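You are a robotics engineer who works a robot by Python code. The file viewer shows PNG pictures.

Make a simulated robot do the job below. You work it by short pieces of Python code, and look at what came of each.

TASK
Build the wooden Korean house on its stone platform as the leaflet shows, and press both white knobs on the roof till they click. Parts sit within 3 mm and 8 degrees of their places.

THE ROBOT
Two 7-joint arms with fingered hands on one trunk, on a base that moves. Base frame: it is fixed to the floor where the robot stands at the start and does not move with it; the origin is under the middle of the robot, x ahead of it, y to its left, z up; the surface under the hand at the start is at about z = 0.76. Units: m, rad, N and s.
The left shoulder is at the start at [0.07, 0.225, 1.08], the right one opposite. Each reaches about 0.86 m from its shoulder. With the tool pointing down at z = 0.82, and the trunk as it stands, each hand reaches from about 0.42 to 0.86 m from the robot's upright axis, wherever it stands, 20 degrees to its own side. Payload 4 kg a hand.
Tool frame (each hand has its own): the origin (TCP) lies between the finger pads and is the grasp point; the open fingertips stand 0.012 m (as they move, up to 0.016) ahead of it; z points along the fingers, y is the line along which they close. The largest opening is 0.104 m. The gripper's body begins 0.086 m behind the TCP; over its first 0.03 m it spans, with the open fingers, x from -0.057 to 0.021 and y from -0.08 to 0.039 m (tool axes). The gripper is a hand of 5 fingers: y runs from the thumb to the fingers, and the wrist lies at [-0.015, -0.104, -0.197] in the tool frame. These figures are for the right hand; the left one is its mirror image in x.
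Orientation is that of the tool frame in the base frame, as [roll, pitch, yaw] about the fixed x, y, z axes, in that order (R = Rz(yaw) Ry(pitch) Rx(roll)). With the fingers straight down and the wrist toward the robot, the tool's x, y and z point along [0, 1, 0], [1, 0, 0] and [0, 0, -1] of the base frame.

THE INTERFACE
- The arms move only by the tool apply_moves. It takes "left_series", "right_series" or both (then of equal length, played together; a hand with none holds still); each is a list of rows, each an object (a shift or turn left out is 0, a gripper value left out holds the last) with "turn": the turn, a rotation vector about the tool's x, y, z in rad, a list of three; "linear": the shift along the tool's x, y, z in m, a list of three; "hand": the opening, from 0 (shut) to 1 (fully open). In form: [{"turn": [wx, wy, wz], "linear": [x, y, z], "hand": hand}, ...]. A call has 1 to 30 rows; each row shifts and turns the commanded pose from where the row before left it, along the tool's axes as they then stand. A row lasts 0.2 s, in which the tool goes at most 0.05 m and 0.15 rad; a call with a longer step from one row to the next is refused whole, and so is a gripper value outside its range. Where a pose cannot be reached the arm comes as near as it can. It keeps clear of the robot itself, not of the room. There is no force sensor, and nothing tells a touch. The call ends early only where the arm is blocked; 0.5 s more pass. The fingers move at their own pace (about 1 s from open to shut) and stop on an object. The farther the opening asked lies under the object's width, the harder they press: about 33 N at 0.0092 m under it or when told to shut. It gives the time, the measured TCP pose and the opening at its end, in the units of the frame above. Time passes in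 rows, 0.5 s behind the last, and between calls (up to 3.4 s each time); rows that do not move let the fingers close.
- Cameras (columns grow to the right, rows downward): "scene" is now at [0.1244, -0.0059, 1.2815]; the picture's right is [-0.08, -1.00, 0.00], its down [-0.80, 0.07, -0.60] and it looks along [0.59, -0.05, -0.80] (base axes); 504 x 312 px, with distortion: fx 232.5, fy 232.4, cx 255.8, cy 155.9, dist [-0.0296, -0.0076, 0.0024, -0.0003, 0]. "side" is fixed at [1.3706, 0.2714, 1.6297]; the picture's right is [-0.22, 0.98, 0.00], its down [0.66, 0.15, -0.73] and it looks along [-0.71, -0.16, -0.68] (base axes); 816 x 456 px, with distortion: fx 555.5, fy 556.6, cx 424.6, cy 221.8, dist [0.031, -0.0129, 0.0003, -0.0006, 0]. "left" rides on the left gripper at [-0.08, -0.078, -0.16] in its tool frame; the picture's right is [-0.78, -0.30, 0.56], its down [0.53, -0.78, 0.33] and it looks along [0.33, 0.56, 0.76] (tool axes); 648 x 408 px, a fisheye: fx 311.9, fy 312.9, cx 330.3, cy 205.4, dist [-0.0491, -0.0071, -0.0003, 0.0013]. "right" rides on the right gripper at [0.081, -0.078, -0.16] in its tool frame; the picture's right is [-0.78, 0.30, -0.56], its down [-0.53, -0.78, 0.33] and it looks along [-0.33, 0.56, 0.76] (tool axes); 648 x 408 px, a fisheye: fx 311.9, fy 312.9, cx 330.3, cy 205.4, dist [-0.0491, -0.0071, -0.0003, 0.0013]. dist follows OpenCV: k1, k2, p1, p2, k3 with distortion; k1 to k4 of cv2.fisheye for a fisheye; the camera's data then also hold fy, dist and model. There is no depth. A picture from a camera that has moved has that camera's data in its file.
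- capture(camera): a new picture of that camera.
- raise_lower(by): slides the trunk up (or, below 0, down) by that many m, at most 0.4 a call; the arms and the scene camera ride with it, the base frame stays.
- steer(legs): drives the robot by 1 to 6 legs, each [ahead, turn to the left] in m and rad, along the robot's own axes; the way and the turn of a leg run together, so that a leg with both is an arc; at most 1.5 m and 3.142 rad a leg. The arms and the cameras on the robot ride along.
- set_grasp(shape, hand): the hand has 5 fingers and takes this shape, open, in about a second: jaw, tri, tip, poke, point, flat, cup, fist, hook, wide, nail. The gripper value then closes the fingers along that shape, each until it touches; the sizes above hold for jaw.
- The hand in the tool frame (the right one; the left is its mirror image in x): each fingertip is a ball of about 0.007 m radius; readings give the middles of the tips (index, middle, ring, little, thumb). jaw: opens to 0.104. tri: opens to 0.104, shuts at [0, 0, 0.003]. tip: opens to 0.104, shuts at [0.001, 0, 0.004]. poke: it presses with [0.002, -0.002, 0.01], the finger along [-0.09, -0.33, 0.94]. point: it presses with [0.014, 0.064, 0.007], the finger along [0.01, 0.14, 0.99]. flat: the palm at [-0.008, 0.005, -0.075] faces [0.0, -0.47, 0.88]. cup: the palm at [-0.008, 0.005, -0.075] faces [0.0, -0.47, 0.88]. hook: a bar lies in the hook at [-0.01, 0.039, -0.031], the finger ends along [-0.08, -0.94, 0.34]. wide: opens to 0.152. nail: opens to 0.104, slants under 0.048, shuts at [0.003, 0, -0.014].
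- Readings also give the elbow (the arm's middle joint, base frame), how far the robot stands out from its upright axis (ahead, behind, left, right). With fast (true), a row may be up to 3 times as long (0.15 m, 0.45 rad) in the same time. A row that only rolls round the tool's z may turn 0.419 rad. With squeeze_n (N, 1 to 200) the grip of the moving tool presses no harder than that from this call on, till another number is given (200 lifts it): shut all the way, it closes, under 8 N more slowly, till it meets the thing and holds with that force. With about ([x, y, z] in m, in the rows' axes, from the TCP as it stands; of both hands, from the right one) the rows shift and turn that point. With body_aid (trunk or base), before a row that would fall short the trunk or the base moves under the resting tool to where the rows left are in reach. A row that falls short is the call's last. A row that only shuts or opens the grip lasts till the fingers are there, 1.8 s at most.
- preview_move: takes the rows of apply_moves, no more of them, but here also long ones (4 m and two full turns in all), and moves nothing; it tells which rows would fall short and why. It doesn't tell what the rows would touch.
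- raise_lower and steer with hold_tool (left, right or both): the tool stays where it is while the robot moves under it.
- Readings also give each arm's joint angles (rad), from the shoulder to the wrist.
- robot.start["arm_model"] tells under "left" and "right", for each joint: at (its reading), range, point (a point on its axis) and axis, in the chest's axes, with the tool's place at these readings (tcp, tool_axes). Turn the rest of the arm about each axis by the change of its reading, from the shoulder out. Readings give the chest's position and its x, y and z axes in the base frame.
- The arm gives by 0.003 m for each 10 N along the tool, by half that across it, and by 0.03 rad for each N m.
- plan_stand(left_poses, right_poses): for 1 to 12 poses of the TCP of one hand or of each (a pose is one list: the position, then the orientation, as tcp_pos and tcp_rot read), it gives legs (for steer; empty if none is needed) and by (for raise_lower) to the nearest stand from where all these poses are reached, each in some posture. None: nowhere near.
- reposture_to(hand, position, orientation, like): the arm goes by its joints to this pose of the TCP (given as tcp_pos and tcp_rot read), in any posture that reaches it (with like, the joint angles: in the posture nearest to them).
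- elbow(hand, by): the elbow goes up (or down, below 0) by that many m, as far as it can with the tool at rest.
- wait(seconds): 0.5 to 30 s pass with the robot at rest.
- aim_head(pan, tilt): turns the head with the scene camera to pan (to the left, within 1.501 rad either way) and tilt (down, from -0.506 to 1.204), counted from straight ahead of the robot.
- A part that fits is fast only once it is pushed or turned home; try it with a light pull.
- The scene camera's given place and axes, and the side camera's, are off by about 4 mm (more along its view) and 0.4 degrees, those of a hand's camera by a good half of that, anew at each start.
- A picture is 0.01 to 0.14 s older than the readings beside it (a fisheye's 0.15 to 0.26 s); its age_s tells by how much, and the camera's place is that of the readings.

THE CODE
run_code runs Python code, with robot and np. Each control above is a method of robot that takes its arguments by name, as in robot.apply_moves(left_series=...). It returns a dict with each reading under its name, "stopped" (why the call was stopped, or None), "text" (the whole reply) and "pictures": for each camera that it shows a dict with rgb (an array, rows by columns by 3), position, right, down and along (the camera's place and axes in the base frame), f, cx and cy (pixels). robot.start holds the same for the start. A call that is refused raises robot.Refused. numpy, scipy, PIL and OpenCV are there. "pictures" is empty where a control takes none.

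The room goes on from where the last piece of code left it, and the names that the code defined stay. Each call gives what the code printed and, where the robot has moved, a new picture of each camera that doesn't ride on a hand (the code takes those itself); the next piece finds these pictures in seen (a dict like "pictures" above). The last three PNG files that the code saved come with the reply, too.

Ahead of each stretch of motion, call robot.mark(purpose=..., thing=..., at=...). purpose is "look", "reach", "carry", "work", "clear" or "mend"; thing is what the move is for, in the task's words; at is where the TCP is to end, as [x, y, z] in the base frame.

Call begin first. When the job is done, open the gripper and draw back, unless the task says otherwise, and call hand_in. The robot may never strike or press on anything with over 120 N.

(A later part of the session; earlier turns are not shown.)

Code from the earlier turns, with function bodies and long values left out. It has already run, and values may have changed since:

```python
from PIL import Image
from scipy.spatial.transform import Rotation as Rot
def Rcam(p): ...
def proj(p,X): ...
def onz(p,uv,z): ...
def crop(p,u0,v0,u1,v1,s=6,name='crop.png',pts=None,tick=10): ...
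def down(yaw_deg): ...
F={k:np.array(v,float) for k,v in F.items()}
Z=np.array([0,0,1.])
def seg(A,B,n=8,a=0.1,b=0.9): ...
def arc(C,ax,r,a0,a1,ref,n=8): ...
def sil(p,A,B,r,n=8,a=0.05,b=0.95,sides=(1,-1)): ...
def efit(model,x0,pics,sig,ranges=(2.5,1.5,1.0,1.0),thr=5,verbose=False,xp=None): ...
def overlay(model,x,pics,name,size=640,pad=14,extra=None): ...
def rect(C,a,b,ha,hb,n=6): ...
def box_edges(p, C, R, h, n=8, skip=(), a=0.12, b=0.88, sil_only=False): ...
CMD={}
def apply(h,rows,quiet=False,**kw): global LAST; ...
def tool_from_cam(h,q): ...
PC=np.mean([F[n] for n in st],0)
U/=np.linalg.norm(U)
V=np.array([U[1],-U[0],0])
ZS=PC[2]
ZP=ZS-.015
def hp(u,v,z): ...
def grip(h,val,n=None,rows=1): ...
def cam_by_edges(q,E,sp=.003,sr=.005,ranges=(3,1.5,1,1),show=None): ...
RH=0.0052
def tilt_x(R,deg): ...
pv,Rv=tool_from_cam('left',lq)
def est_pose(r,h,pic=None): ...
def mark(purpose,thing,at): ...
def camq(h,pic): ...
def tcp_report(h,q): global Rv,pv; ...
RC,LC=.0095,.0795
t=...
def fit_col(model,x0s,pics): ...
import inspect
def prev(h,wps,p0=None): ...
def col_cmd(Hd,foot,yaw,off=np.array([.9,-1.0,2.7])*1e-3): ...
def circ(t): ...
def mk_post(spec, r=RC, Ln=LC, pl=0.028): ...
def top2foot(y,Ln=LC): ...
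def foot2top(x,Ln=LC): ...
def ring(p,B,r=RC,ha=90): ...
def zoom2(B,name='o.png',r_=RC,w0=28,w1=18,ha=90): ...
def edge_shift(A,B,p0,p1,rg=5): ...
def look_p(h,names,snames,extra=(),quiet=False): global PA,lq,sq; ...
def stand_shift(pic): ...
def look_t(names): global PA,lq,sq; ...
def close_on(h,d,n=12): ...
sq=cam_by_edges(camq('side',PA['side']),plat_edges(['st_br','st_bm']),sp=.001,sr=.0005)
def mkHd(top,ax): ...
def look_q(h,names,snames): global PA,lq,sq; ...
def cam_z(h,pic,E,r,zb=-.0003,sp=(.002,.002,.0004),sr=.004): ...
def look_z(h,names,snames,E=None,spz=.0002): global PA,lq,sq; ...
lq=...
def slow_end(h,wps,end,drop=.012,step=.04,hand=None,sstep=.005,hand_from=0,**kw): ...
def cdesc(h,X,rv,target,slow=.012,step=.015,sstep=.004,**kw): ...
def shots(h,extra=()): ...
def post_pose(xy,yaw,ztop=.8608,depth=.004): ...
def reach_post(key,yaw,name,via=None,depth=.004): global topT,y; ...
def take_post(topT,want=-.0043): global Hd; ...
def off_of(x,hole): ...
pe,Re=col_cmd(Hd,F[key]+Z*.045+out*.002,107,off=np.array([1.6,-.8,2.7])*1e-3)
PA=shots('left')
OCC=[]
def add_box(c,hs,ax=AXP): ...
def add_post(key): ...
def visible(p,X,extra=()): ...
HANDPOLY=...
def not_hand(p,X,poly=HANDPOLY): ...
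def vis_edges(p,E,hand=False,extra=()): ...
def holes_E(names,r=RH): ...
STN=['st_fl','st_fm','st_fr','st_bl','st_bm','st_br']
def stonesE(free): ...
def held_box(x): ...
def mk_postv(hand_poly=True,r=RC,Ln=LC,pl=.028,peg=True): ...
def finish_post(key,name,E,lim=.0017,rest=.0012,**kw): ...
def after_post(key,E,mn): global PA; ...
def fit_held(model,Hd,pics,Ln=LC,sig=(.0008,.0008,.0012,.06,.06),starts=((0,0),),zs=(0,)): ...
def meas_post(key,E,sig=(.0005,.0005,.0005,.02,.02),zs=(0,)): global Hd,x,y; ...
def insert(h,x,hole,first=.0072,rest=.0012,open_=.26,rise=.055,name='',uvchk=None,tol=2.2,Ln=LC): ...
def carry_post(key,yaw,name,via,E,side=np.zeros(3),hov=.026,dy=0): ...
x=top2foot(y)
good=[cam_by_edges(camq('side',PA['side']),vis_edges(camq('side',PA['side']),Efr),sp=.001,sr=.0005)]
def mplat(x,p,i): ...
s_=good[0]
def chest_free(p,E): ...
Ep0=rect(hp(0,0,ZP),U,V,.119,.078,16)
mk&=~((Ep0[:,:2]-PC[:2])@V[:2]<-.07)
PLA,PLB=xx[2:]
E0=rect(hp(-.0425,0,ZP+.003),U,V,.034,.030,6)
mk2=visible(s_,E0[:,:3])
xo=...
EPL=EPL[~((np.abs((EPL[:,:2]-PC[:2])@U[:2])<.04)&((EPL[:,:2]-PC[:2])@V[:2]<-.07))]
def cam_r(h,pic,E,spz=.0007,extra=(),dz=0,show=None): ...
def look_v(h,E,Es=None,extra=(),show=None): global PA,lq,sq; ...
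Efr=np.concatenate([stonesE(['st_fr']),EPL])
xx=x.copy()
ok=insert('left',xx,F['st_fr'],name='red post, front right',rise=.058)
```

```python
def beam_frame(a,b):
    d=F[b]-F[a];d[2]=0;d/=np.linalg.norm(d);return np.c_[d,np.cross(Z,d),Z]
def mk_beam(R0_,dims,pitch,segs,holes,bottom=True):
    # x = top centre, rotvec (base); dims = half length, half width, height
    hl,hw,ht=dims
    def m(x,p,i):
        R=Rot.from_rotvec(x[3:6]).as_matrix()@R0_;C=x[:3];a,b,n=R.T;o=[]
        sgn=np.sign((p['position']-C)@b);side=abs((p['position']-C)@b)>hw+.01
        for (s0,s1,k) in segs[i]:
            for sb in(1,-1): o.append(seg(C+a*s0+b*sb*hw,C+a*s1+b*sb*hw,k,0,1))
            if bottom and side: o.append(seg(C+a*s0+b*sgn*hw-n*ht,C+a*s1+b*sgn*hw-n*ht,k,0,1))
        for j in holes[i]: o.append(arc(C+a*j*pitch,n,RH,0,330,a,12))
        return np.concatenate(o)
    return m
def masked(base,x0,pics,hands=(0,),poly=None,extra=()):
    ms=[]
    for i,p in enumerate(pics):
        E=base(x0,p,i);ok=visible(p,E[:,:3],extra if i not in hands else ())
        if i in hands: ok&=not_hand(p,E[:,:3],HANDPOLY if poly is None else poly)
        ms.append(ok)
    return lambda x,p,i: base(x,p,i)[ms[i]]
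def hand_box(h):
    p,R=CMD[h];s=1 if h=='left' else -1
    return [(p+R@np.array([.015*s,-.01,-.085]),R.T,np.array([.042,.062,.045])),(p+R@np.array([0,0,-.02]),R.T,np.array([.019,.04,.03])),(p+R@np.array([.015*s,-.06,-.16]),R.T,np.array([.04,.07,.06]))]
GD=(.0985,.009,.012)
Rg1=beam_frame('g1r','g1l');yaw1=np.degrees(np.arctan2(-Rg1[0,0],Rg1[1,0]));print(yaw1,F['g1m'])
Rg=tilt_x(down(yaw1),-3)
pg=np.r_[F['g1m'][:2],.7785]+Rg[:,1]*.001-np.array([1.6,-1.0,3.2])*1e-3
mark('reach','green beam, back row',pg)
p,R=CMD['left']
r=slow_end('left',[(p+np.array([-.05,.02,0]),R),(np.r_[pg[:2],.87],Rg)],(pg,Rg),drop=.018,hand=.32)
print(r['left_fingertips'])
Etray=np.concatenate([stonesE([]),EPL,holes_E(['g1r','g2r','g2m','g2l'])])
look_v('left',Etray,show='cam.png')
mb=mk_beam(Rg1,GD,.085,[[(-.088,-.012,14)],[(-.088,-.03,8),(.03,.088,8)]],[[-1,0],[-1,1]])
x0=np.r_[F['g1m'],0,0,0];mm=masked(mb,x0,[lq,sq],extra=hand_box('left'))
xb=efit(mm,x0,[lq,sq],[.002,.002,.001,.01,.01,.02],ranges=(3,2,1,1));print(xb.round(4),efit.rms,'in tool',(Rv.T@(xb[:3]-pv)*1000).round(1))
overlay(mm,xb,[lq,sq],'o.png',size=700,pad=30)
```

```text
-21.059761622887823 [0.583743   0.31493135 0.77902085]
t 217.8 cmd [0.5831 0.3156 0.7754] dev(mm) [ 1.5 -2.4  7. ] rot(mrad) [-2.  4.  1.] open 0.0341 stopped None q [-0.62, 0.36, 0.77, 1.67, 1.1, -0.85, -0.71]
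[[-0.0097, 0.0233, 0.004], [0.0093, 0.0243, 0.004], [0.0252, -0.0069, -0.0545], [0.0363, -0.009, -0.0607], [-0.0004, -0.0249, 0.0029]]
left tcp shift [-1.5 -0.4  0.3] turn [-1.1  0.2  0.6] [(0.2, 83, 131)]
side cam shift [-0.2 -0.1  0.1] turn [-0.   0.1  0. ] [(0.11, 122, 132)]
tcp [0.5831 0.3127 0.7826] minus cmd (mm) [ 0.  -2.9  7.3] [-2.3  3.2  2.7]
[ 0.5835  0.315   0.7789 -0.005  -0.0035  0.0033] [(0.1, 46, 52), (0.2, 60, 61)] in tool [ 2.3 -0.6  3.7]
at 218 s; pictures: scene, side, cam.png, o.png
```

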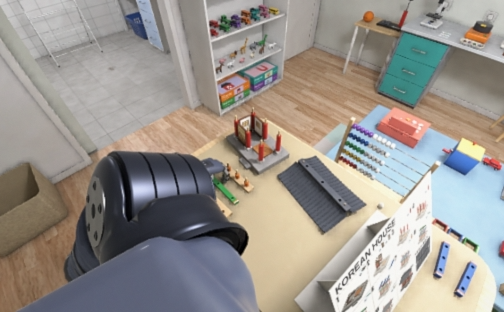

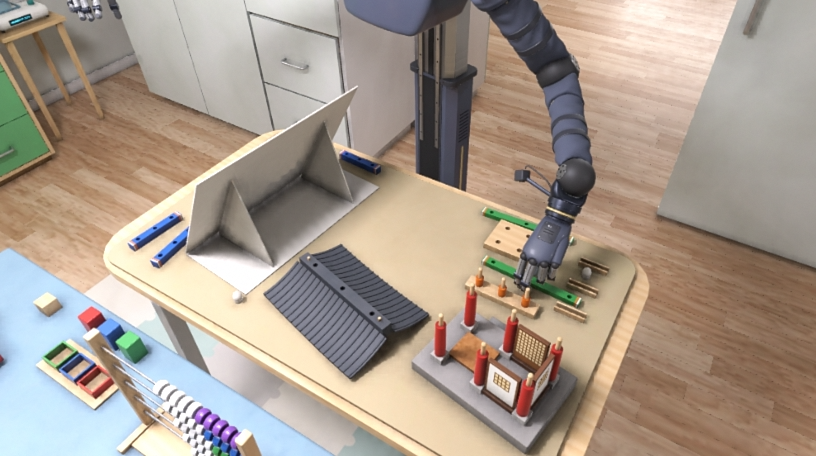

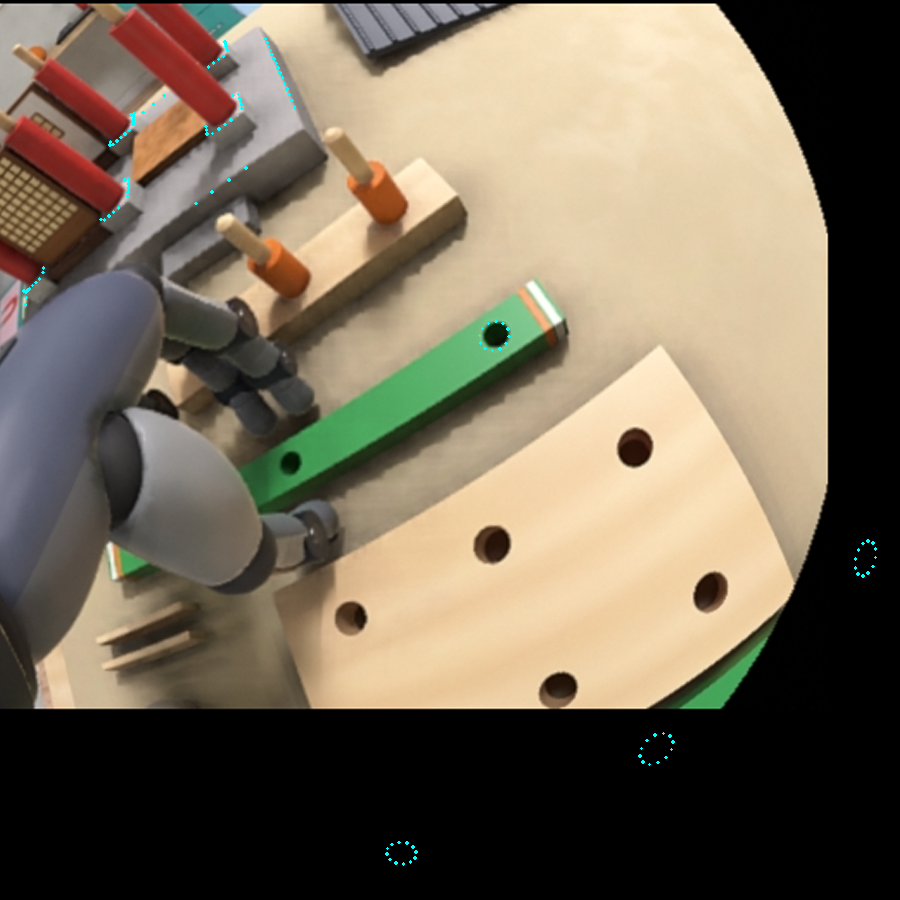

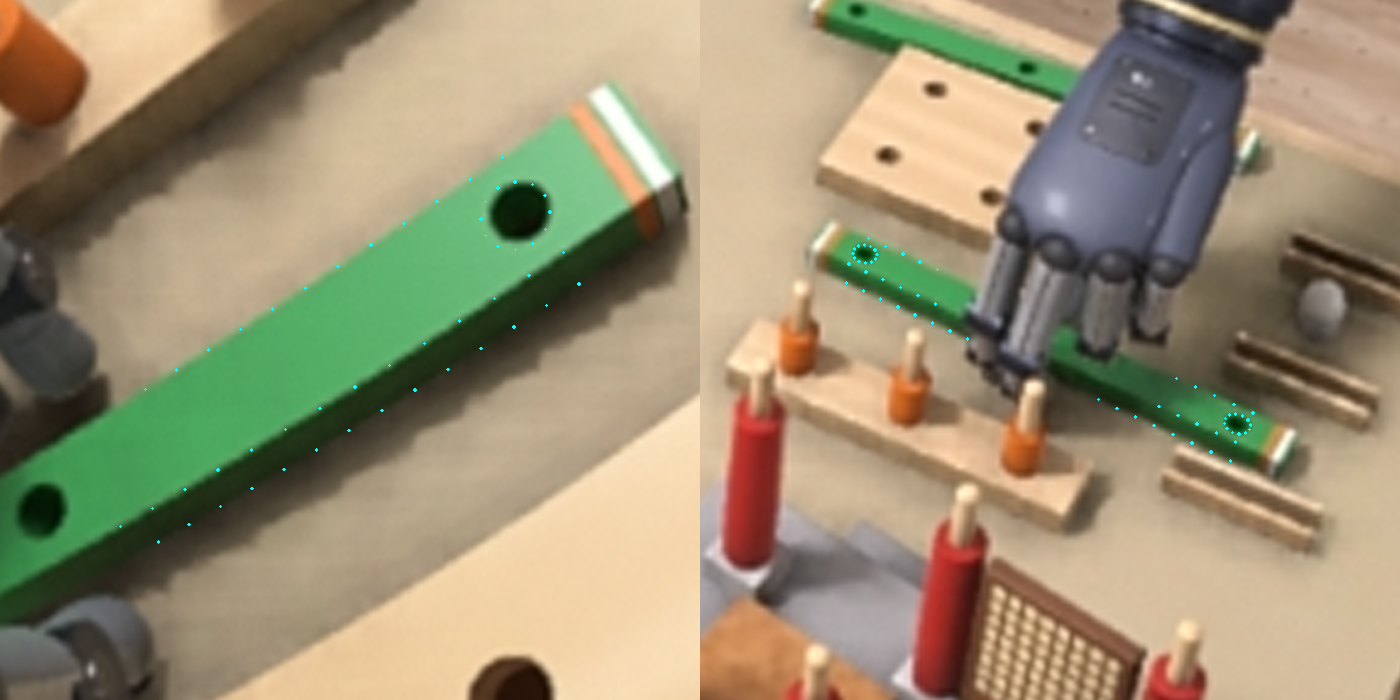

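```python
rr=robot.capture(camera='left');print(LAST['chest position'],LAST['time'])
def mbd(x,p,i):
    return mk_beam(Rg1,(.0985,x[6],x[7]),.085,[[(-.08,-.012,14)],[(-.08,-.03,8),(.03,.08,8)]],[[],[]])(x,p,i)
x1=np.r_[xb,.009,.0105];mm2=masked(mbd,x1,[lq,sq],extra=hand_box('left'))
xd=efit(mm2,x1,[lq,sq],[.0003,.0003,.0003,.001,.001,.003,.001,.002],ranges=(2,1.5,1,1));print(xd.round(4),efit.rms)
tips=pv+np.array(LAST['left_fingertips'])@Rv.T;print(tips.round(4))
crop(PA['left'],280,190,420,330,s=7,name='o.png',pts=proj(lq,np.r_[tips[[0,1,4]],tips[[0,1,4]]*[1,1,0]+[0,0,.769]]))
for uv in[(334,318),(400,283),(470,235)]:
    X=onz(lq,np.array(uv),.7813).ravel();print((Rv.T@(X-pv)*1000).round(1))
```

```text
[0.0952, -0.0436, 1.2888] 217.8
[ 0.5835  0.315   0.7789 -0.0049 -0.0035  0.0033  0.009   0.0118] [(0.09, 39, 40), (0.1, 36, 37)]
[[0.6016 0.2953 0.7798]
 [0.6093 0.3127 0.7798]
 [0.5832 0.3398 0.8366]
 [0.5849 0.3511 0.8427]
 [0.5599 0.3211 0.7785]]
[ 13.5 -31.9  -0.3]
[-32.3 -31.2  -0.1]
[-77.8 -28.1   0.2]
at 218 s; pictures: o.png
```

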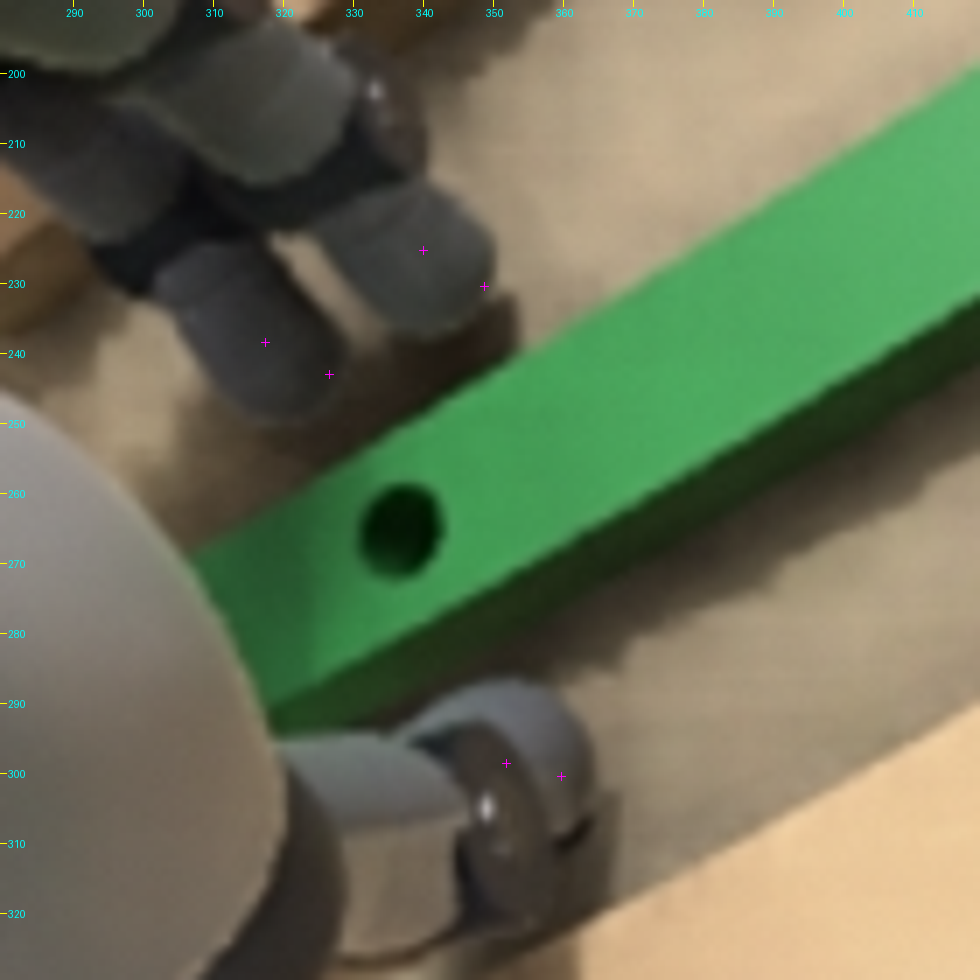

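```python
r=apply('left',[{'linear':[.0015,0,0],'hand':.245},{'linear':[0,0,0]}])
dz=(est_pose(r,'left')[0]-CMD['left'][0])[2];print(dz,r['left_fingertips'])
assert dz<.0045
r=grip('left',0,15)
p,R=CMD['left']
HB_nom=(Rv.T@(xb[:3]-est_pose(r,'left')[0]),None)
def beam_cmd(HB,top,Rb,off=np.array([1.8,-.6,2.9])*1e-3):
    # HB = (top centre in tool, beam axes in tool)
    Rt=Rb@HB[1].T;return top-Rt@HB[0]-off,Rt
pe_,Re_=est_pose(r,'left');HB=(Re_.T@(xb[:3]-pe_),Re_.T@Rg1);print(HB[0])
RBU=np.c_[U,-V,Z];print(np.linalg.det(RBU))
ZRT=ZS+LC
pe,Re=beam_cmd(HB,hp(0,.0425,ZRT+.028+.012+.016),RBU)
mark('carry','green beam, back row',beam_cmd(HB,hp(0,.0425,ZRT+.012),RBU)[0])
r=slow_end('left',[(p+Z*.03,R),(p+np.array([.01,0,.11]),R),(p+np.array([.07,-.015,.18]),Re),(pe+np.array([-.03,.01,.02]),Re)],(pe,Re),drop=.012)
print(r['left_fingertips'])
PA=shots('left');stand_shift(PA['side'])
Image.fromarray(PA['left']['rgb']).resize((1296,816),Image.BICUBIC).save('l.png')
crop(PA['side'],400,230,640,450,s=4,name='s.png')
```

```text
t 218.6 cmd [0.5836 0.317  0.7754] dev(mm) [ 1.9 -1.4  4.8] rot(mrad) [-4.  4. -1.] open 0.0249 stopped None q [-0.62, 0.36, 0.77, 1.66, 1.1, -0.85, -0.71]
0.004795391871912025 [[-0.008, 0.0167, 0.0029], [0.0091, 0.0157, 0.0013], [0.0249, -0.0066, -0.0584], [0.0359, -0.0088, -0.0641], [-0.001, -0.0132, 0.0009]]
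Traceback (most recent call last):
  File "code119", line 3, in <module>
    assert dz<.0045
           ^^^^^^^^
AssertionError
at 219 s; pictures: scene, side
```

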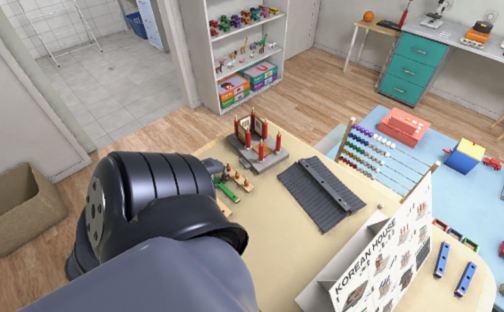

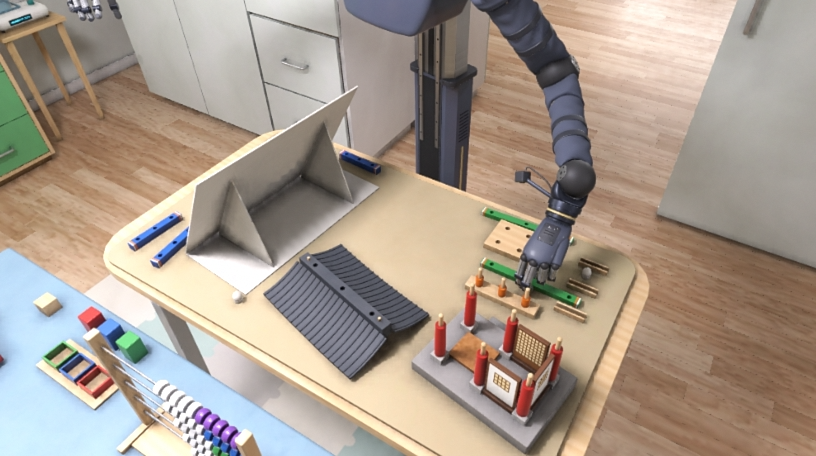

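```python
look_v('left',Etray)
xb2=efit(mm,xb,[lq,sq],[.002,.002,.001,.02,.02,.02],ranges=(3,2,1,1));print(xb2.round(4),efit.rms,'in tool',(Rv.T@(xb2[:3]-pv)*1000).round(1))
tips=pv+np.array(LAST['left_fingertips'])@Rv.T;print(tips.round(4))
crop(PA['left'],280,190,420,330,s=7,name='o.png',pts=proj(lq,tips[[0,1,4]]))
crop(PA['side'],500,250,570,310,s=12,name='s.png',pts=proj(sq,tips[[0,1,4]]))
stand_shift(PA['side'])
```

```text
left tcp shift [-1.8 -0.5 -0.7] turn [-0.9  0.6 -2.1] [(0.26, 79, 132)]
side cam shift [-0.2 -0.   0.2] turn [-0.   0.2  0.1] [(0.12, 112, 132)]
tcp [0.5837 0.315  0.7794] minus cmd (mm) [ 0.  -1.9  4.1] [-3.6  0.5 -1.6]
[ 0.5856  0.3141  0.777   0.0335 -0.0132  0.0021] [(0.3, 19, 52), (0.11, 57, 61)] in tool [-0.2  2.   2.5]
[[0.5965 0.3015 0.7774]
 [0.6016 0.3178 0.7789]
 [0.5837 0.342  0.8373]
 [0.5853 0.3531 0.8428]
 [0.571  0.3188 0.7778]]
stand moved (mm) [[21.4, 2.7], [33.8, 20.8]]
at 219 s; pictures: o.png, s.png
```

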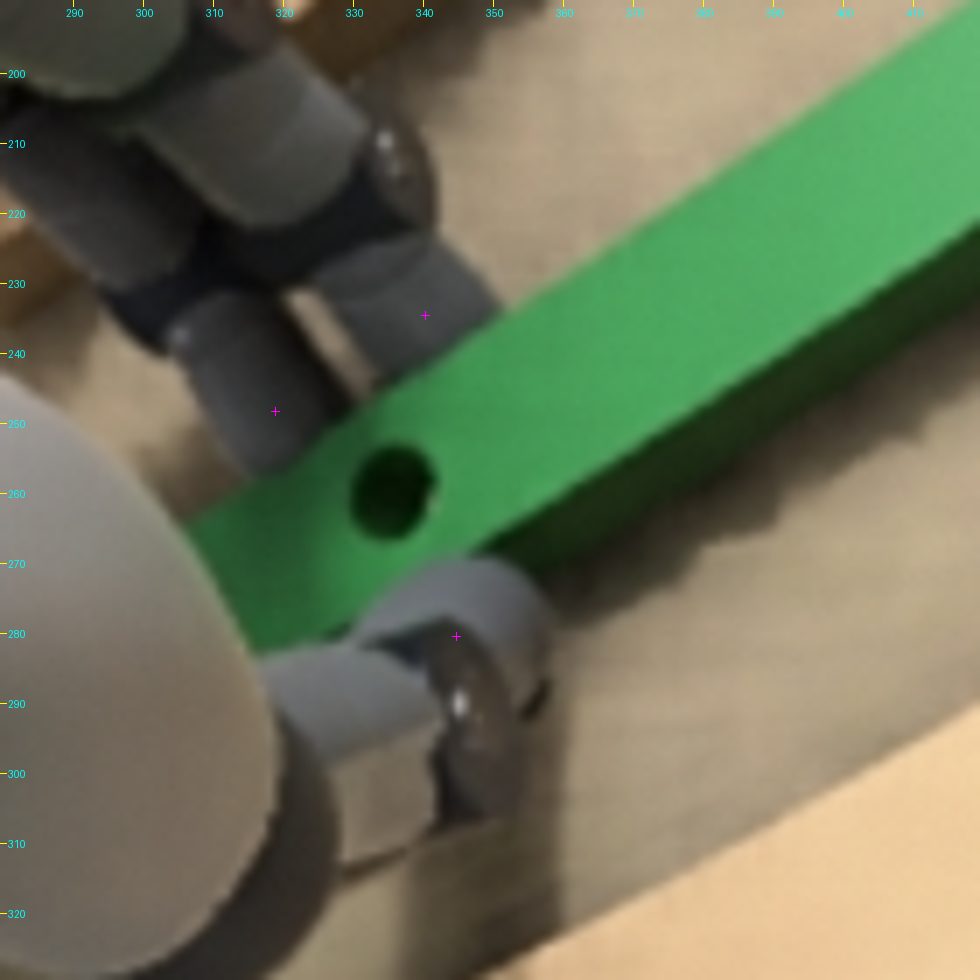

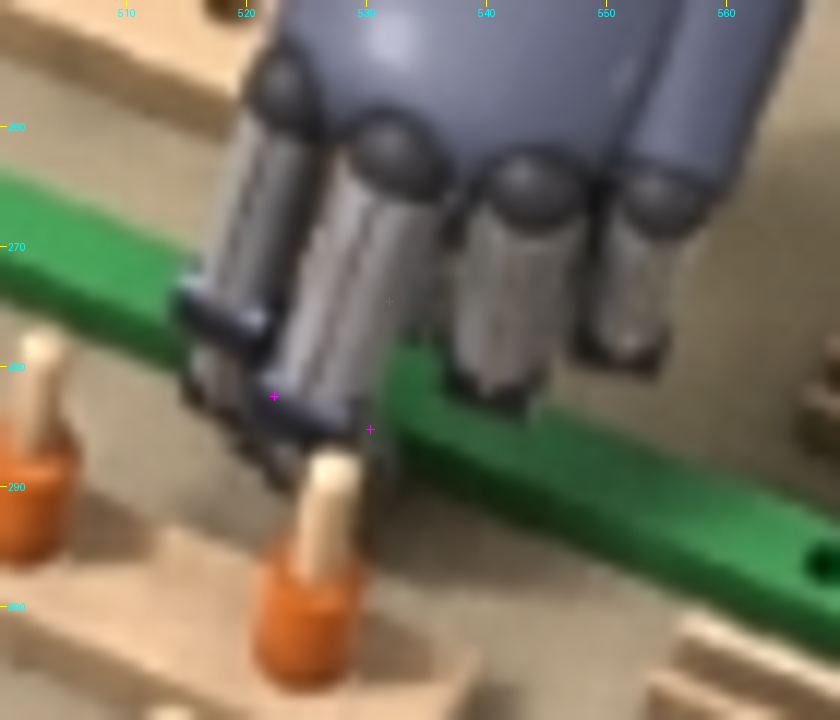

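```python
mark('mend','green beam, back row: deeper grip',CMD['left'][0])
r=apply('left',[{'linear':[0,.0015,0],'hand':.278},{'linear':[0,0,.0008]},{'linear':[0,0,0]}])
dz=(est_pose(r,'left')[0]-CMD['left'][0])[2];print(dz,r['left_fingertips'],est_pose(r,'left')[0])
assert est_pose(r,'left')[0][2]<.7795
r=grip('left',0,15)
p,R=CMD['left']
def beam_cmd(HB,top,Rb,off=np.array([1.8,-.6,2.9])*1e-3):
    # HB = (top centre in tool, beam axes in tool)
    Rt=Rb@HB[1].T;return top-Rt@HB[0]-off,Rt
pe_,Re_=est_pose(r,'left');t=np.array(r['left_fingertips']);yc=((t[0,1]+t[1,1])/2+t[4,1])/2
HB=(np.array([0,yc,pe_[2]-.779]),Re_.T@Rg1);print(HB[0])
RBU=np.c_[U,-V,Z];print(np.linalg.det(RBU))
ZRT=ZS+LC
pe,Re=beam_cmd(HB,hp(0,.0425,ZRT+.028+.012+.016),RBU)
mark('carry','green beam, back row',beam_cmd(HB,hp(0,.0425,ZRT+.012),RBU)[0])
r=slow_end('left',[(p+Z*.03,R),(p+np.array([.01,0,.11]),R),(p+np.array([.07,-.015,.18]),Re),(pe+np.array([-.03,.01,.02]),Re)],(pe,Re),drop=.012)
print(r['left_fingertips'])
PA=shots('left');stand_shift(PA['side'])
Image.fromarray(PA['left']['rgb']).resize((1296,816),Image.BICUBIC).save('l.png')
crop(PA['side'],400,230,640,450,s=4,name='s.png')
```

```text
t 219.6 cmd [0.5851 0.3164 0.7746] dev(mm) [ 3.4 -2.7  8.2] rot(mrad) [-5. -1.  1.] open 0.0290 stopped None q [-0.61, 0.36, 0.77, 1.66, 1.1, -0.85, -0.71]
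0.00823546773214523 [[-0.009, 0.0216, 0.004], [0.008, 0.0221, 0.0039], [0.025, -0.0069, -0.0547], [0.0368, -0.0091, -0.0616], [0.0, -0.0235, 0.003]] [0.58843312 0.31371509 0.7828674 ]
Traceback (most recent call last):
  File "code121", line 4, in <module>
    assert est_pose(r,'left')[0][2]<.7795
           ^^^^^^^^^^^^^^^^^^^^^^^^^^^^^^
AssertionError
at 220 s; pictures: scene, side
```

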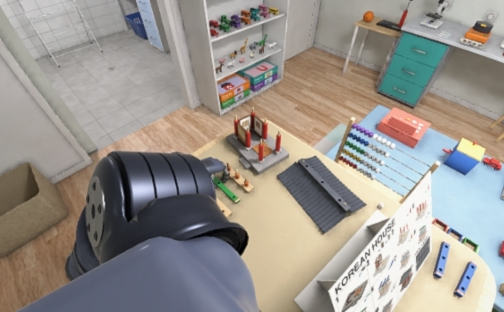

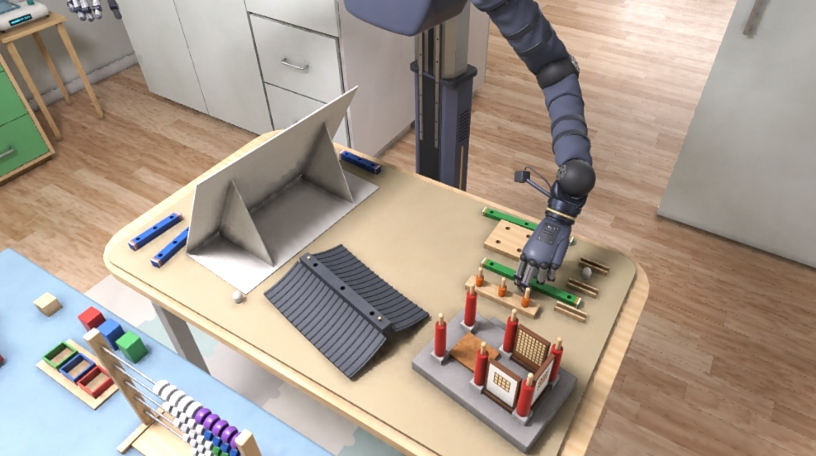

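```python
r=apply('left',[{'linear':[-.0008,0,-.0058]},{'linear':[0,0,0]}])
print(est_pose(r,'left')[0])
r=grip('left',0,15)
p,R=CMD['left']
def beam_cmd(HB,top,Rb,off=np.array([1.8,-.6,2.9])*1e-3):
    # HB = (top centre in tool, beam axes in tool)
    Rt=Rb@HB[1].T;return top-Rt@HB[0]-off,Rt
pe_,Re_=est_pose(r,'left');t=np.array(r['left_fingertips']);yc=((t[0,1]+t[1,1])/2+t[4,1])/2
assert (t[0,1]+t[1,1])/2-t[4,1]>.024
HB=(np.array([0,yc,pe_[2]-.779]),Re_.T@Rg1);print(HB[0])
RBU=np.c_[U,-V,Z];print(np.linalg.det(RBU))
ZRT=ZS+LC
pe,Re=beam_cmd(HB,hp(0,.0425,ZRT+.028+.012+.016),RBU)
mark('carry','green beam, back row',beam_cmd(HB,hp(0,.0425,ZRT+.012),RBU)[0])
r=slow_end('left',[(p+Z*.03,R),(p+np.array([.01,0,.11]),R),(p+np.array([.07,-.015,.175]),Re),(pe+np.array([-.03,.01,.02]),Re)],(pe,Re),drop=.012)
print(r['left_fingertips'])
PA=shots('left');stand_shift(PA['side'])
Image.fromarray(PA['left']['rgb']).resize((1296,816),Image.BICUBIC).save('l.png')
crop(PA['side'],400,230,640,450,s=4,name='s.png')
```

```text
t 220.6 cmd [0.5845 0.3158 0.7804] dev(mm) [ 1.3 -0.9  2.5] rot(mrad) [-4.  3. -0.] open 0.0315 stopped None q [-0.62, 0.36, 0.77, 1.67, 1.1, -0.85, -0.71]
[0.58574557 0.314871   0.7829271 ]
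t 222.1 cmd [0.5845 0.3158 0.7804] dev(mm) [ 0.9 -1.3  2.3] rot(mrad) [-3.  2.  2.] open 0.0125 stopped None q [-0.62, 0.36, 0.77, 1.67, 1.1, -0.85, -0.71]
  tips [[-0.0089, 0.0142, 0.004], [0.0085, 0.0139, 0.0038], [0.0264, -0.0076, -0.0594], [0.0352, -0.0071, -0.0655], [-0.0001, -0.0144, 0.0026]]
[ 0.         -0.000175    0.00369789]
1.0
t 226.1 cmd [0.8541 0.2489 0.9432] dev(mm) [ 1.9 -0.6  3.3] rot(mrad) [-9.  0.  3.] open 0.0114 stopped None q [0.22, 0.98, 0.16, 1.16, 1.18, -1.03, -0.46]
[[-0.0095, 0.0131, 0.0042], [0.0085, 0.0134, 0.0039], [0.0251, -0.0054, -0.0663], [0.0364, -0.0058, -0.0712], [0.0006, -0.0139, 0.0027]]
stand moved (mm) [[28.8, -0.6], [21.6, 2.8], [33.8, 22.2]]
at 226 s; pictures: scene, side, l.png, s.png
```

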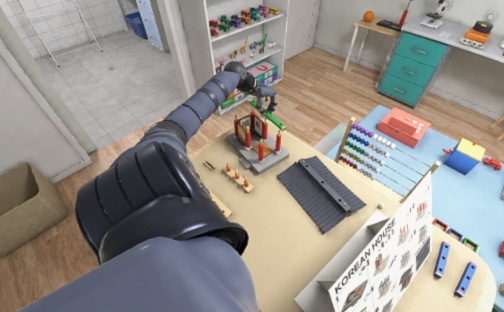

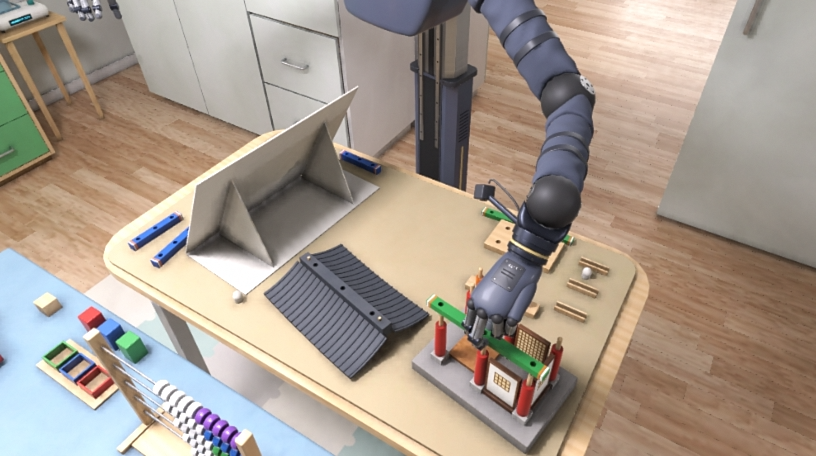

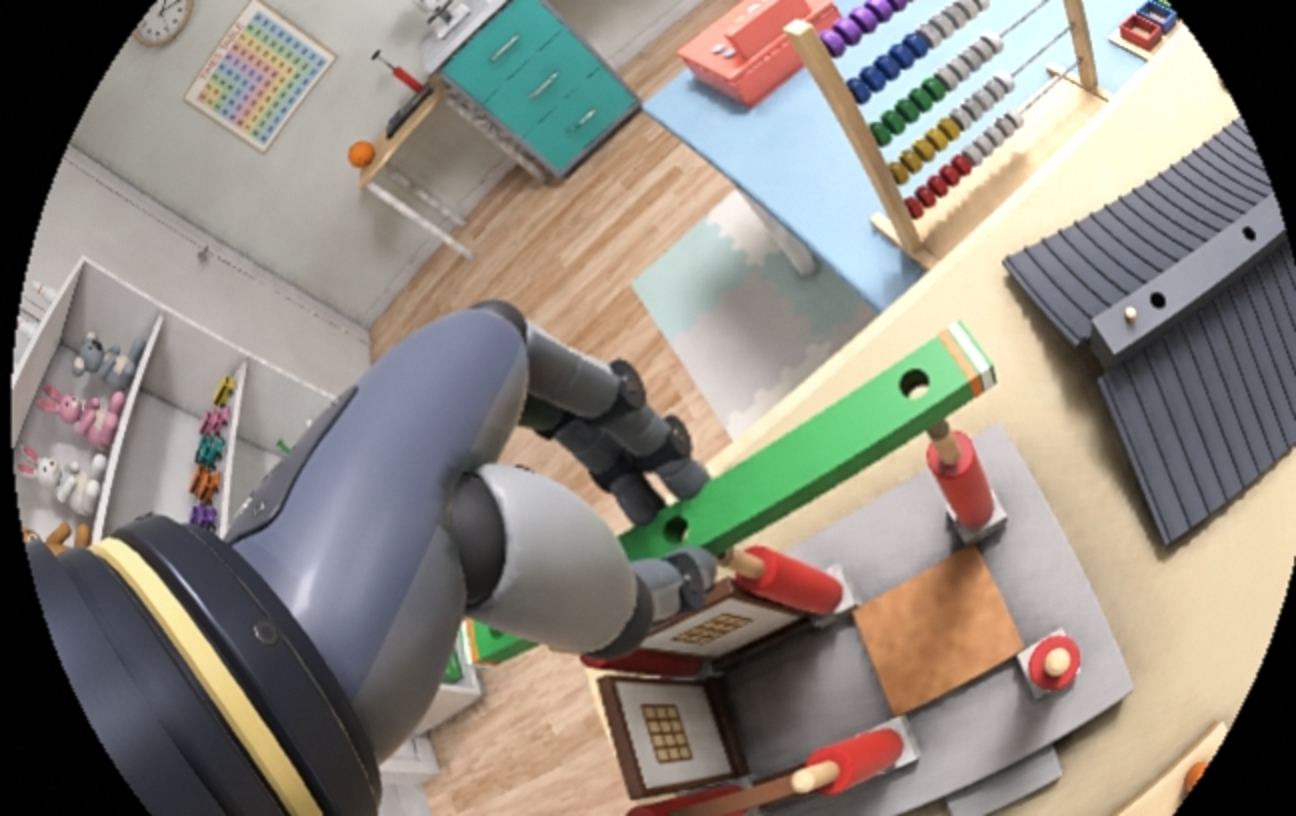

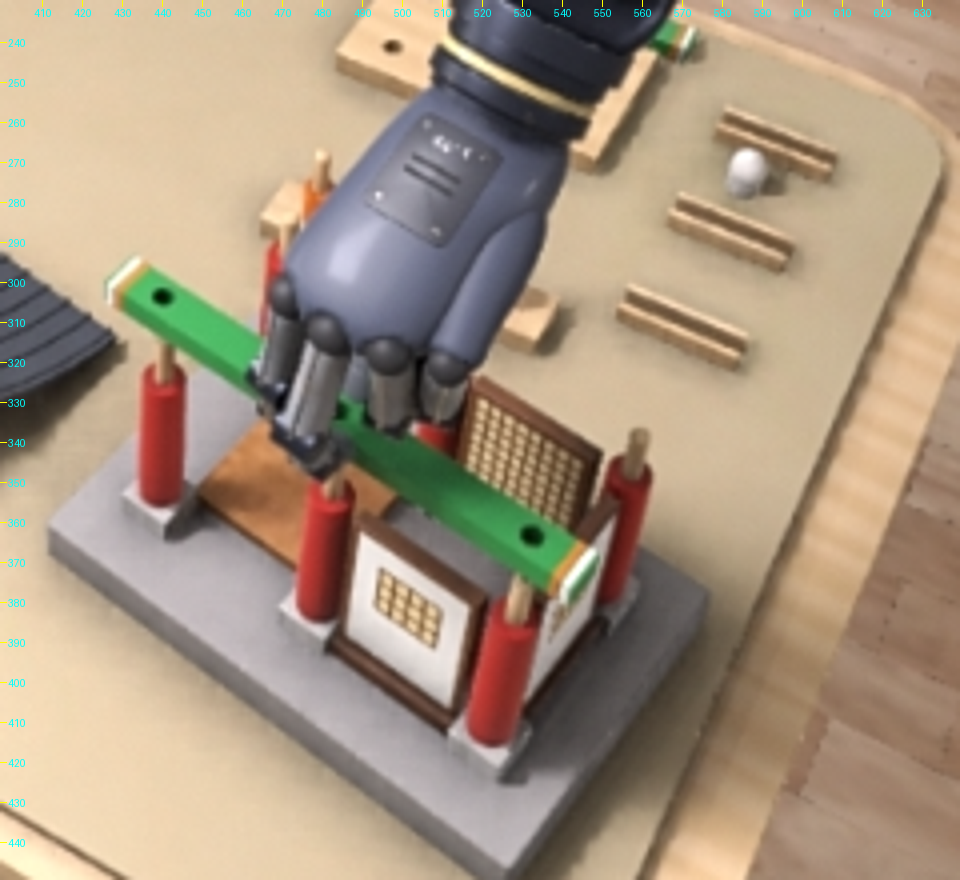

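```python
EH=np.concatenate([stonesE([]),EPL])
def beam_box(top,R,dims): return [(top-R[:,2]*dims[2]/2,R.T,np.array([dims[0],dims[1]+.001,dims[2]/2+.001]))]
def beam_pred(HB): return pv+Rv@HB[0],Rv@HB[1]
p,R=CMD['left'];pg_,Rg_=est_pose(LAST,'left')
look_v('left',EH,extra=beam_box(pg_+Rg_@HB[0],Rg_@HB[1],GD),show='cam.png')
RHB=.0047
def mk_beam(R0_,dims,pitch,segs,holes,bottom=True,rh=None):
    hl,hw,ht=dims
    def m(x,p,i):
        R=Rot.from_rotvec(x[3:6]).as_matrix()@R0_;C=x[:3];a,b,n=R.T;o=[]
        v=(p['position']-C)@R0_[:,1];sgn=np.sign(v);side=abs(v)>hw+.02
        for (s0,s1,k) in segs[i]:
            for sb in(1,-1): o.append(seg(C+a*s0+b*sb*hw,C+a*s1+b*sb*hw,k,0,1))
            if bottom and side: o.append(seg(C+a*s0+b*sgn*hw-n*ht,C+a*s1+b*sgn*hw-n*ht,k,0,1))
        for j in holes[i]: o.append(arc(C+a*j*pitch,n,x[6] if len(x)>6 else (rh or RHB),0,330,a,12))
        return np.concatenate(o)
    return m
T0_,RB0=beam_pred(HB)
mb=mk_beam(RB0,GD,.085,[[(-.086,-.014,14),(.07,.086,3)],[(-.086,-.03,8),(.025,.086,8)]],[[-1,0],[-1,1]])
x0=np.r_[T0_,0,0,0,.0047]
def masked2(base,x0,pics,hole_ok=True):
    ms=[]
    for i,p in enumerate(pics):
        E=base(x0,p,i);ok=visible(p,E[:,:3])
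        if i==0: ok&=not_hand(p,E[:,:3],POLY_T)
        ms.append(ok)
    return lambda x,p,i: base(x,p,i)[ms[i]]
POLY_T=np.array([(0,265),(110,255),(170,190),(235,146),(265,152),(322,182),(347,213),(355,238),(345,249),(332,252),(322,264),(308,268),(316,281),(335,276),(350,273),(359,283),(356,298),(322,325),(300,328),(268,317),(235,306),(215,350),(180,408),(0,408)],np.float32)
mm=masked2(mb,x0,[lq,sq])
xb=efit(mm,x0,[lq,sq],[.002,.002,.002,.05,.05,.03,.001],ranges=(4,3,2,1,1));print(xb.round(4),efit.rms,(efit.sd*1000).round(1))
overlay(mm,xb,[lq,sq],'o.png',size=800,pad=20)
TB=xb[:3];RB=Rot.from_rotvec(xb[3:6]).as_matrix()@RB0
def rep_beam(TB,RB,pegs,pitch,ht,Rn=RBU):
    for j,q in zip((-1,0,1),pegs):
        if q is None: continue
        b=TB+RB[:,0]*j*pitch-RB[:,2]*ht;d=b-q;print('hole',j,'off U,V (mm)',round(d@U*1000,2),round(d@V*1000,2),'above peg top',round(d[2]*1000,1))
    rv=Rot.from_matrix(Rn.T@RB).as_rotvec();print('roll,pitch,yaw deg',np.degrees(rv).round(2))
rep_beam(TB,RB,[F[k]+Z*(LC+.028) for k in('st_br','st_bm','st_bl')],.085,.012)
print('in tool',(Rv.T@(TB-pv)*1000).round(1))
```

```text
left tcp shift [ 0.2 -1.7 -0.3] turn [ 0.8 -1.9 -0.6] [(0.19, 65, 94)]
side cam shift [ 0.  -0.3  0. ] turn [-0.1 -0.   0. ] [(0.1, 69, 79)]
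tcp [0.8562 0.2467 0.9462] minus cmd (mm) [ 2.1 -2.2  3. ] [-7.4 -1.9  3.3]
[ 0.8567  0.2477  0.9425  0.0062 -0.019   0.0019  0.0044] [(0.12, 67, 69), (0.19, 69, 72)] [0.1 0.1 0.1 2.8 5.  0.7 0.1]
hole -1 off U,V (mm) -0.1 1.67 above peg top 15.3
hole 0 off U,V (mm) -0.06 1.23 above peg top 16.1
hole 1 off U,V (mm) -0.01 0.76 above peg top 16.7
roll,pitch,yaw deg [-1.09 -0.5   0.3 ]
in tool [ 1.2 -0.2  3.8]
at 226 s; pictures: cam.png, o.png
```

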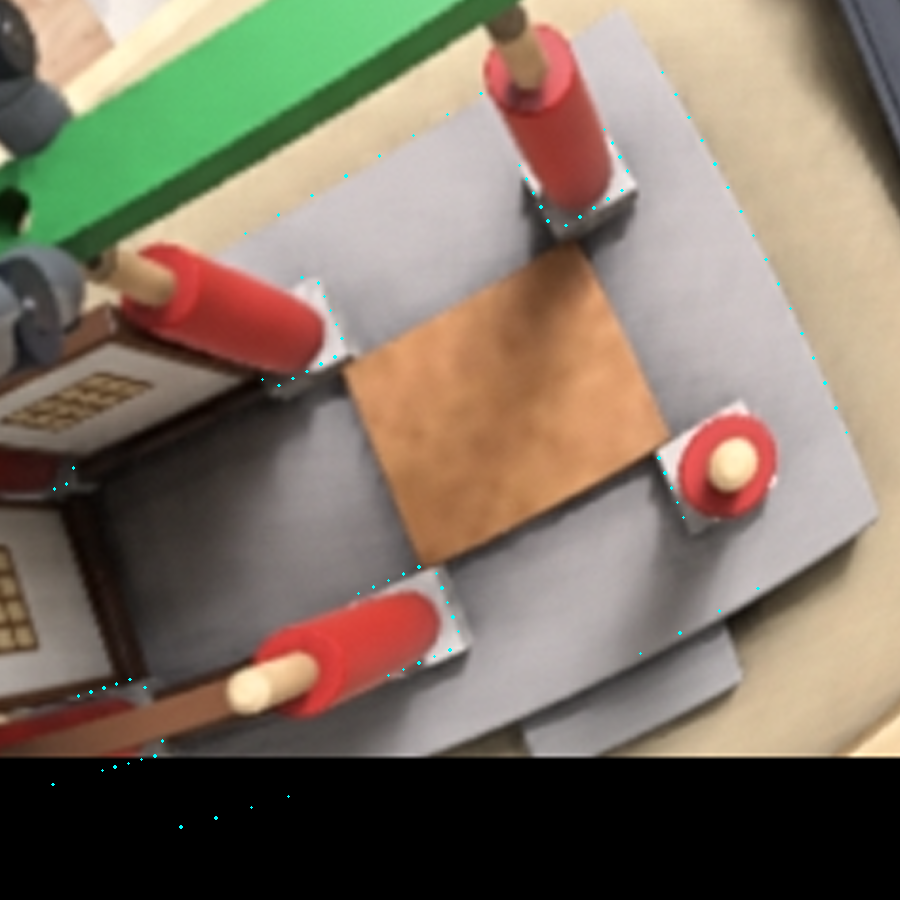

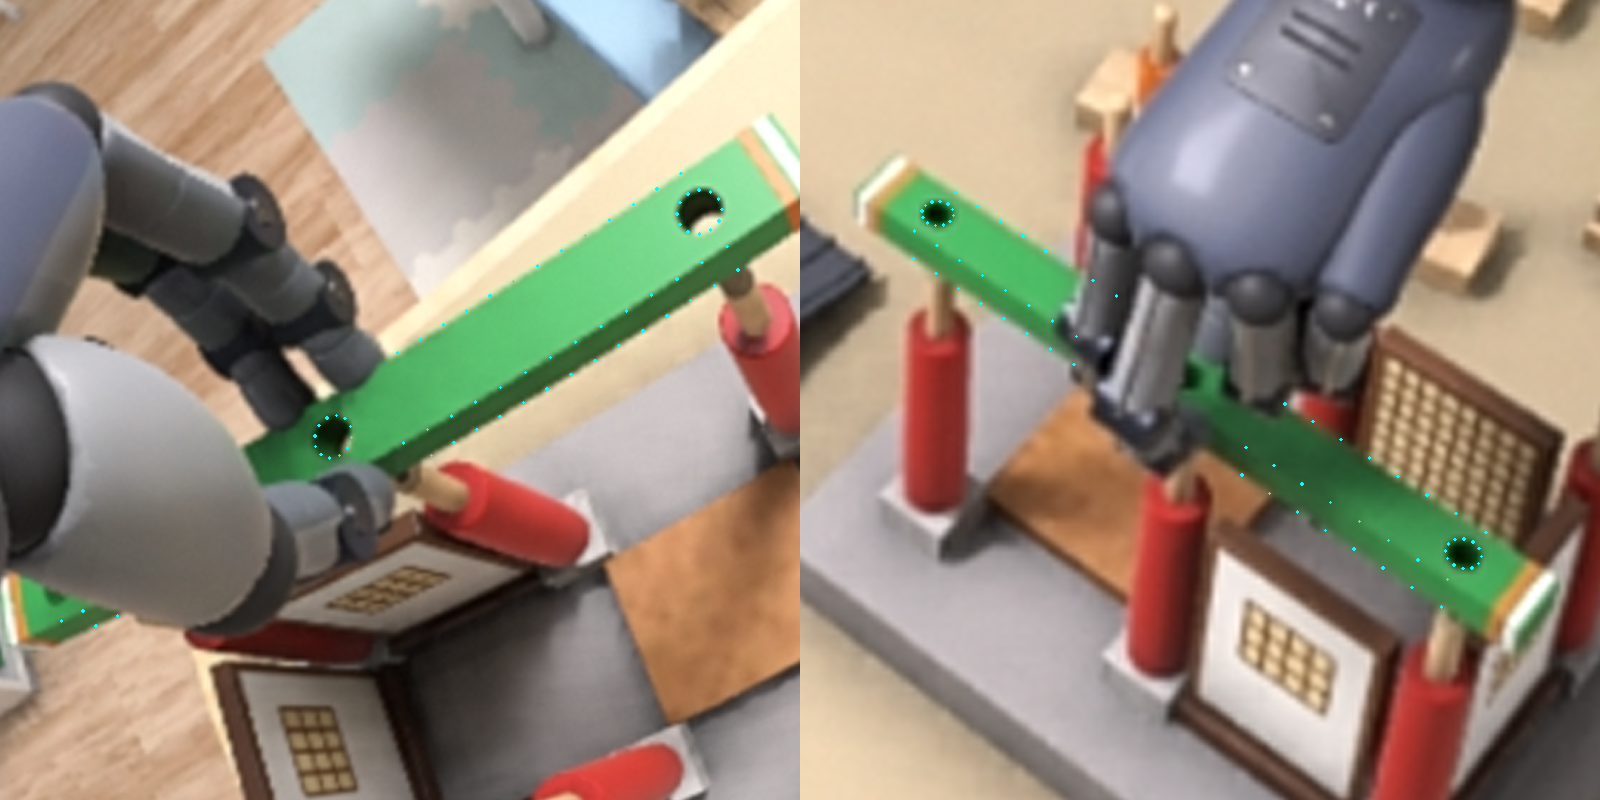

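```python
def fit_post_xy(key,pics,extra=(),hands=(0,),poly=None,pegonly=False,show=None,zb=None):
    own=[o for o in OCC if np.linalg.norm(o[0][:2]-F[key][:2])<.001]
    keep=list(OCC);OCC[:]=[o for o in OCC if np.linalg.norm(o[0][:2]-F[key][:2])>.001]
    def base(x,p,i):
        B=np.r_[x[:2],ZS];T=B+Z*LC;o=[sil(p,T,T+Z*.028,x[2],6,.15 if zb is None else zb,.8)]
        if not pegonly: o+=[sil(p,B,T,RC,10,.08,.92),arc(B,Z,RC,-60,60,p['position']-B,7),arc(T,Z,RC,-60,60,p['position']-B,7)]
        return np.concatenate(o)
    x0=np.r_[F[key][:2],.004];ms=[]
    for i,p in enumerate(pics):
        E=base(x0,p,i);ok=visible(p,E[:,:3],extra if i in hands else list(extra)+hand_box('left')[:2])
        if i in hands: ok&=not_hand(p,E[:,:3],POLY_T if poly is None else poly)
        ms.append(ok)
    OCC[:]=keep
    m=lambda x,p,i: base(x,p,i)[ms[i]]
    x=efit(m,x0,pics,[.0015,.0015,.0003],ranges=(2.5,1.5,1,1));d=np.r_[x[:2]-F[key][:2],0]
    print(key,'off U,V',round(d@U*1000,2),round(d@V*1000,2),'peg r',round(x[2]*1000,2),efit.rms,(efit.sd*1000).round(2))
    if show: overlay(m,x,pics,show,size=600,pad=15)
    return np.r_[x[:2],ZS+LC+.028]
PEG={}
for k in STN: PEG[k]=fit_post_xy(k,[lq,sq],extra=beam_box(TB,RB,GD),show='p_%s.png'%k if k in('st_br','st_bm','st_bl') else None)
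rep_beam(TB,RB,[PEG[k] for k in('st_br','st_bm','st_bl')],.085,.012)
```

```text
st_fl off U,V 0.27 1.72 peg r 3.79 [(0.36, 13, 41), (0.36, 31, 34)] [0.14 0.1  0.15]
st_fm off U,V 0.47 -1.32 peg r 4.11 [(0.15, 42, 46), (None, 0, 0)] [0.08 0.13 0.07]
code13:20: RuntimeWarning: invalid value encountered in sqrt
  c=r/dist;s=np.sqrt(1-c*c)
Traceback (most recent call last):
  File "code124", line 20, in <module>
    for k in STN: PEG[k]=fit_post_xy(k,[lq,sq],extra=beam_box(TB,RB,GD),show='p_%s.png'%k if k in('st_br','st_bm','st_bl') else None)
                         ~~~~~~~~~~~^^^^^^^^^^^^^^^^^^^^^^^^^^^^^^^^^^^^^^^^^^^^^^^^^^^^^^^^^^^^^^^^^^^^^^^^^^^^^^^^^^^^^^^^^^^^^^^^^
  File "code124", line 15, in fit_post_xy
    x=efit(m,x0,pics,[.0015,.0015,.0003],ranges=(2.5,1.5,1,1));d=np.r_[x[:2]-F[key][:2],0]
  File "code13", line 42, in efit
    s=least_squares(res,x,x_scale=np.minimum(sig,0.01));x=s.x
ValueError: Residuals are not finite in the initial point.
at 226 s; pictures: none, as the robot has not moved
```

```python
for k in ('st_br','st_bm','st_bl'): PEG[k]=fit_post_xy(k,[lq,sq],extra=beam_box(TB,RB,GD),show='p_%s.png'%k)
rep_beam(TB,RB,[PEG[k] for k in('st_br','st_bm','st_bl')],.085,.012)
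```

```text
st_br off U,V -0.25 -1.29 peg r 3.73 [(0.29, 43, 46), (0.19, 40, 45)] [0.1  0.06 0.08]
st_bm off U,V 0.53 -1.31 peg r 4.12 [(0.3, 41, 44), (0.26, 22, 22)] [0.13 0.07 0.11]
st_bl off U,V -0.15 -1.42 peg r 4.12 [(0.1, 9, 10), (0.31, 43, 46)] [0.14 0.09 0.1 ]
hole -1 off U,V (mm) 0.15 2.96 above peg top 15.3
hole 0 off U,V (mm) -0.6 2.53 above peg top 16.0
hole 1 off U,V (mm) 0.14 2.18 above peg top 16.8
roll,pitch,yaw deg [-1.09 -0.5   0.3 ]
at 226 s; pictures: p_st_br.png, p_st_bm.png, p_st_bl.png
```

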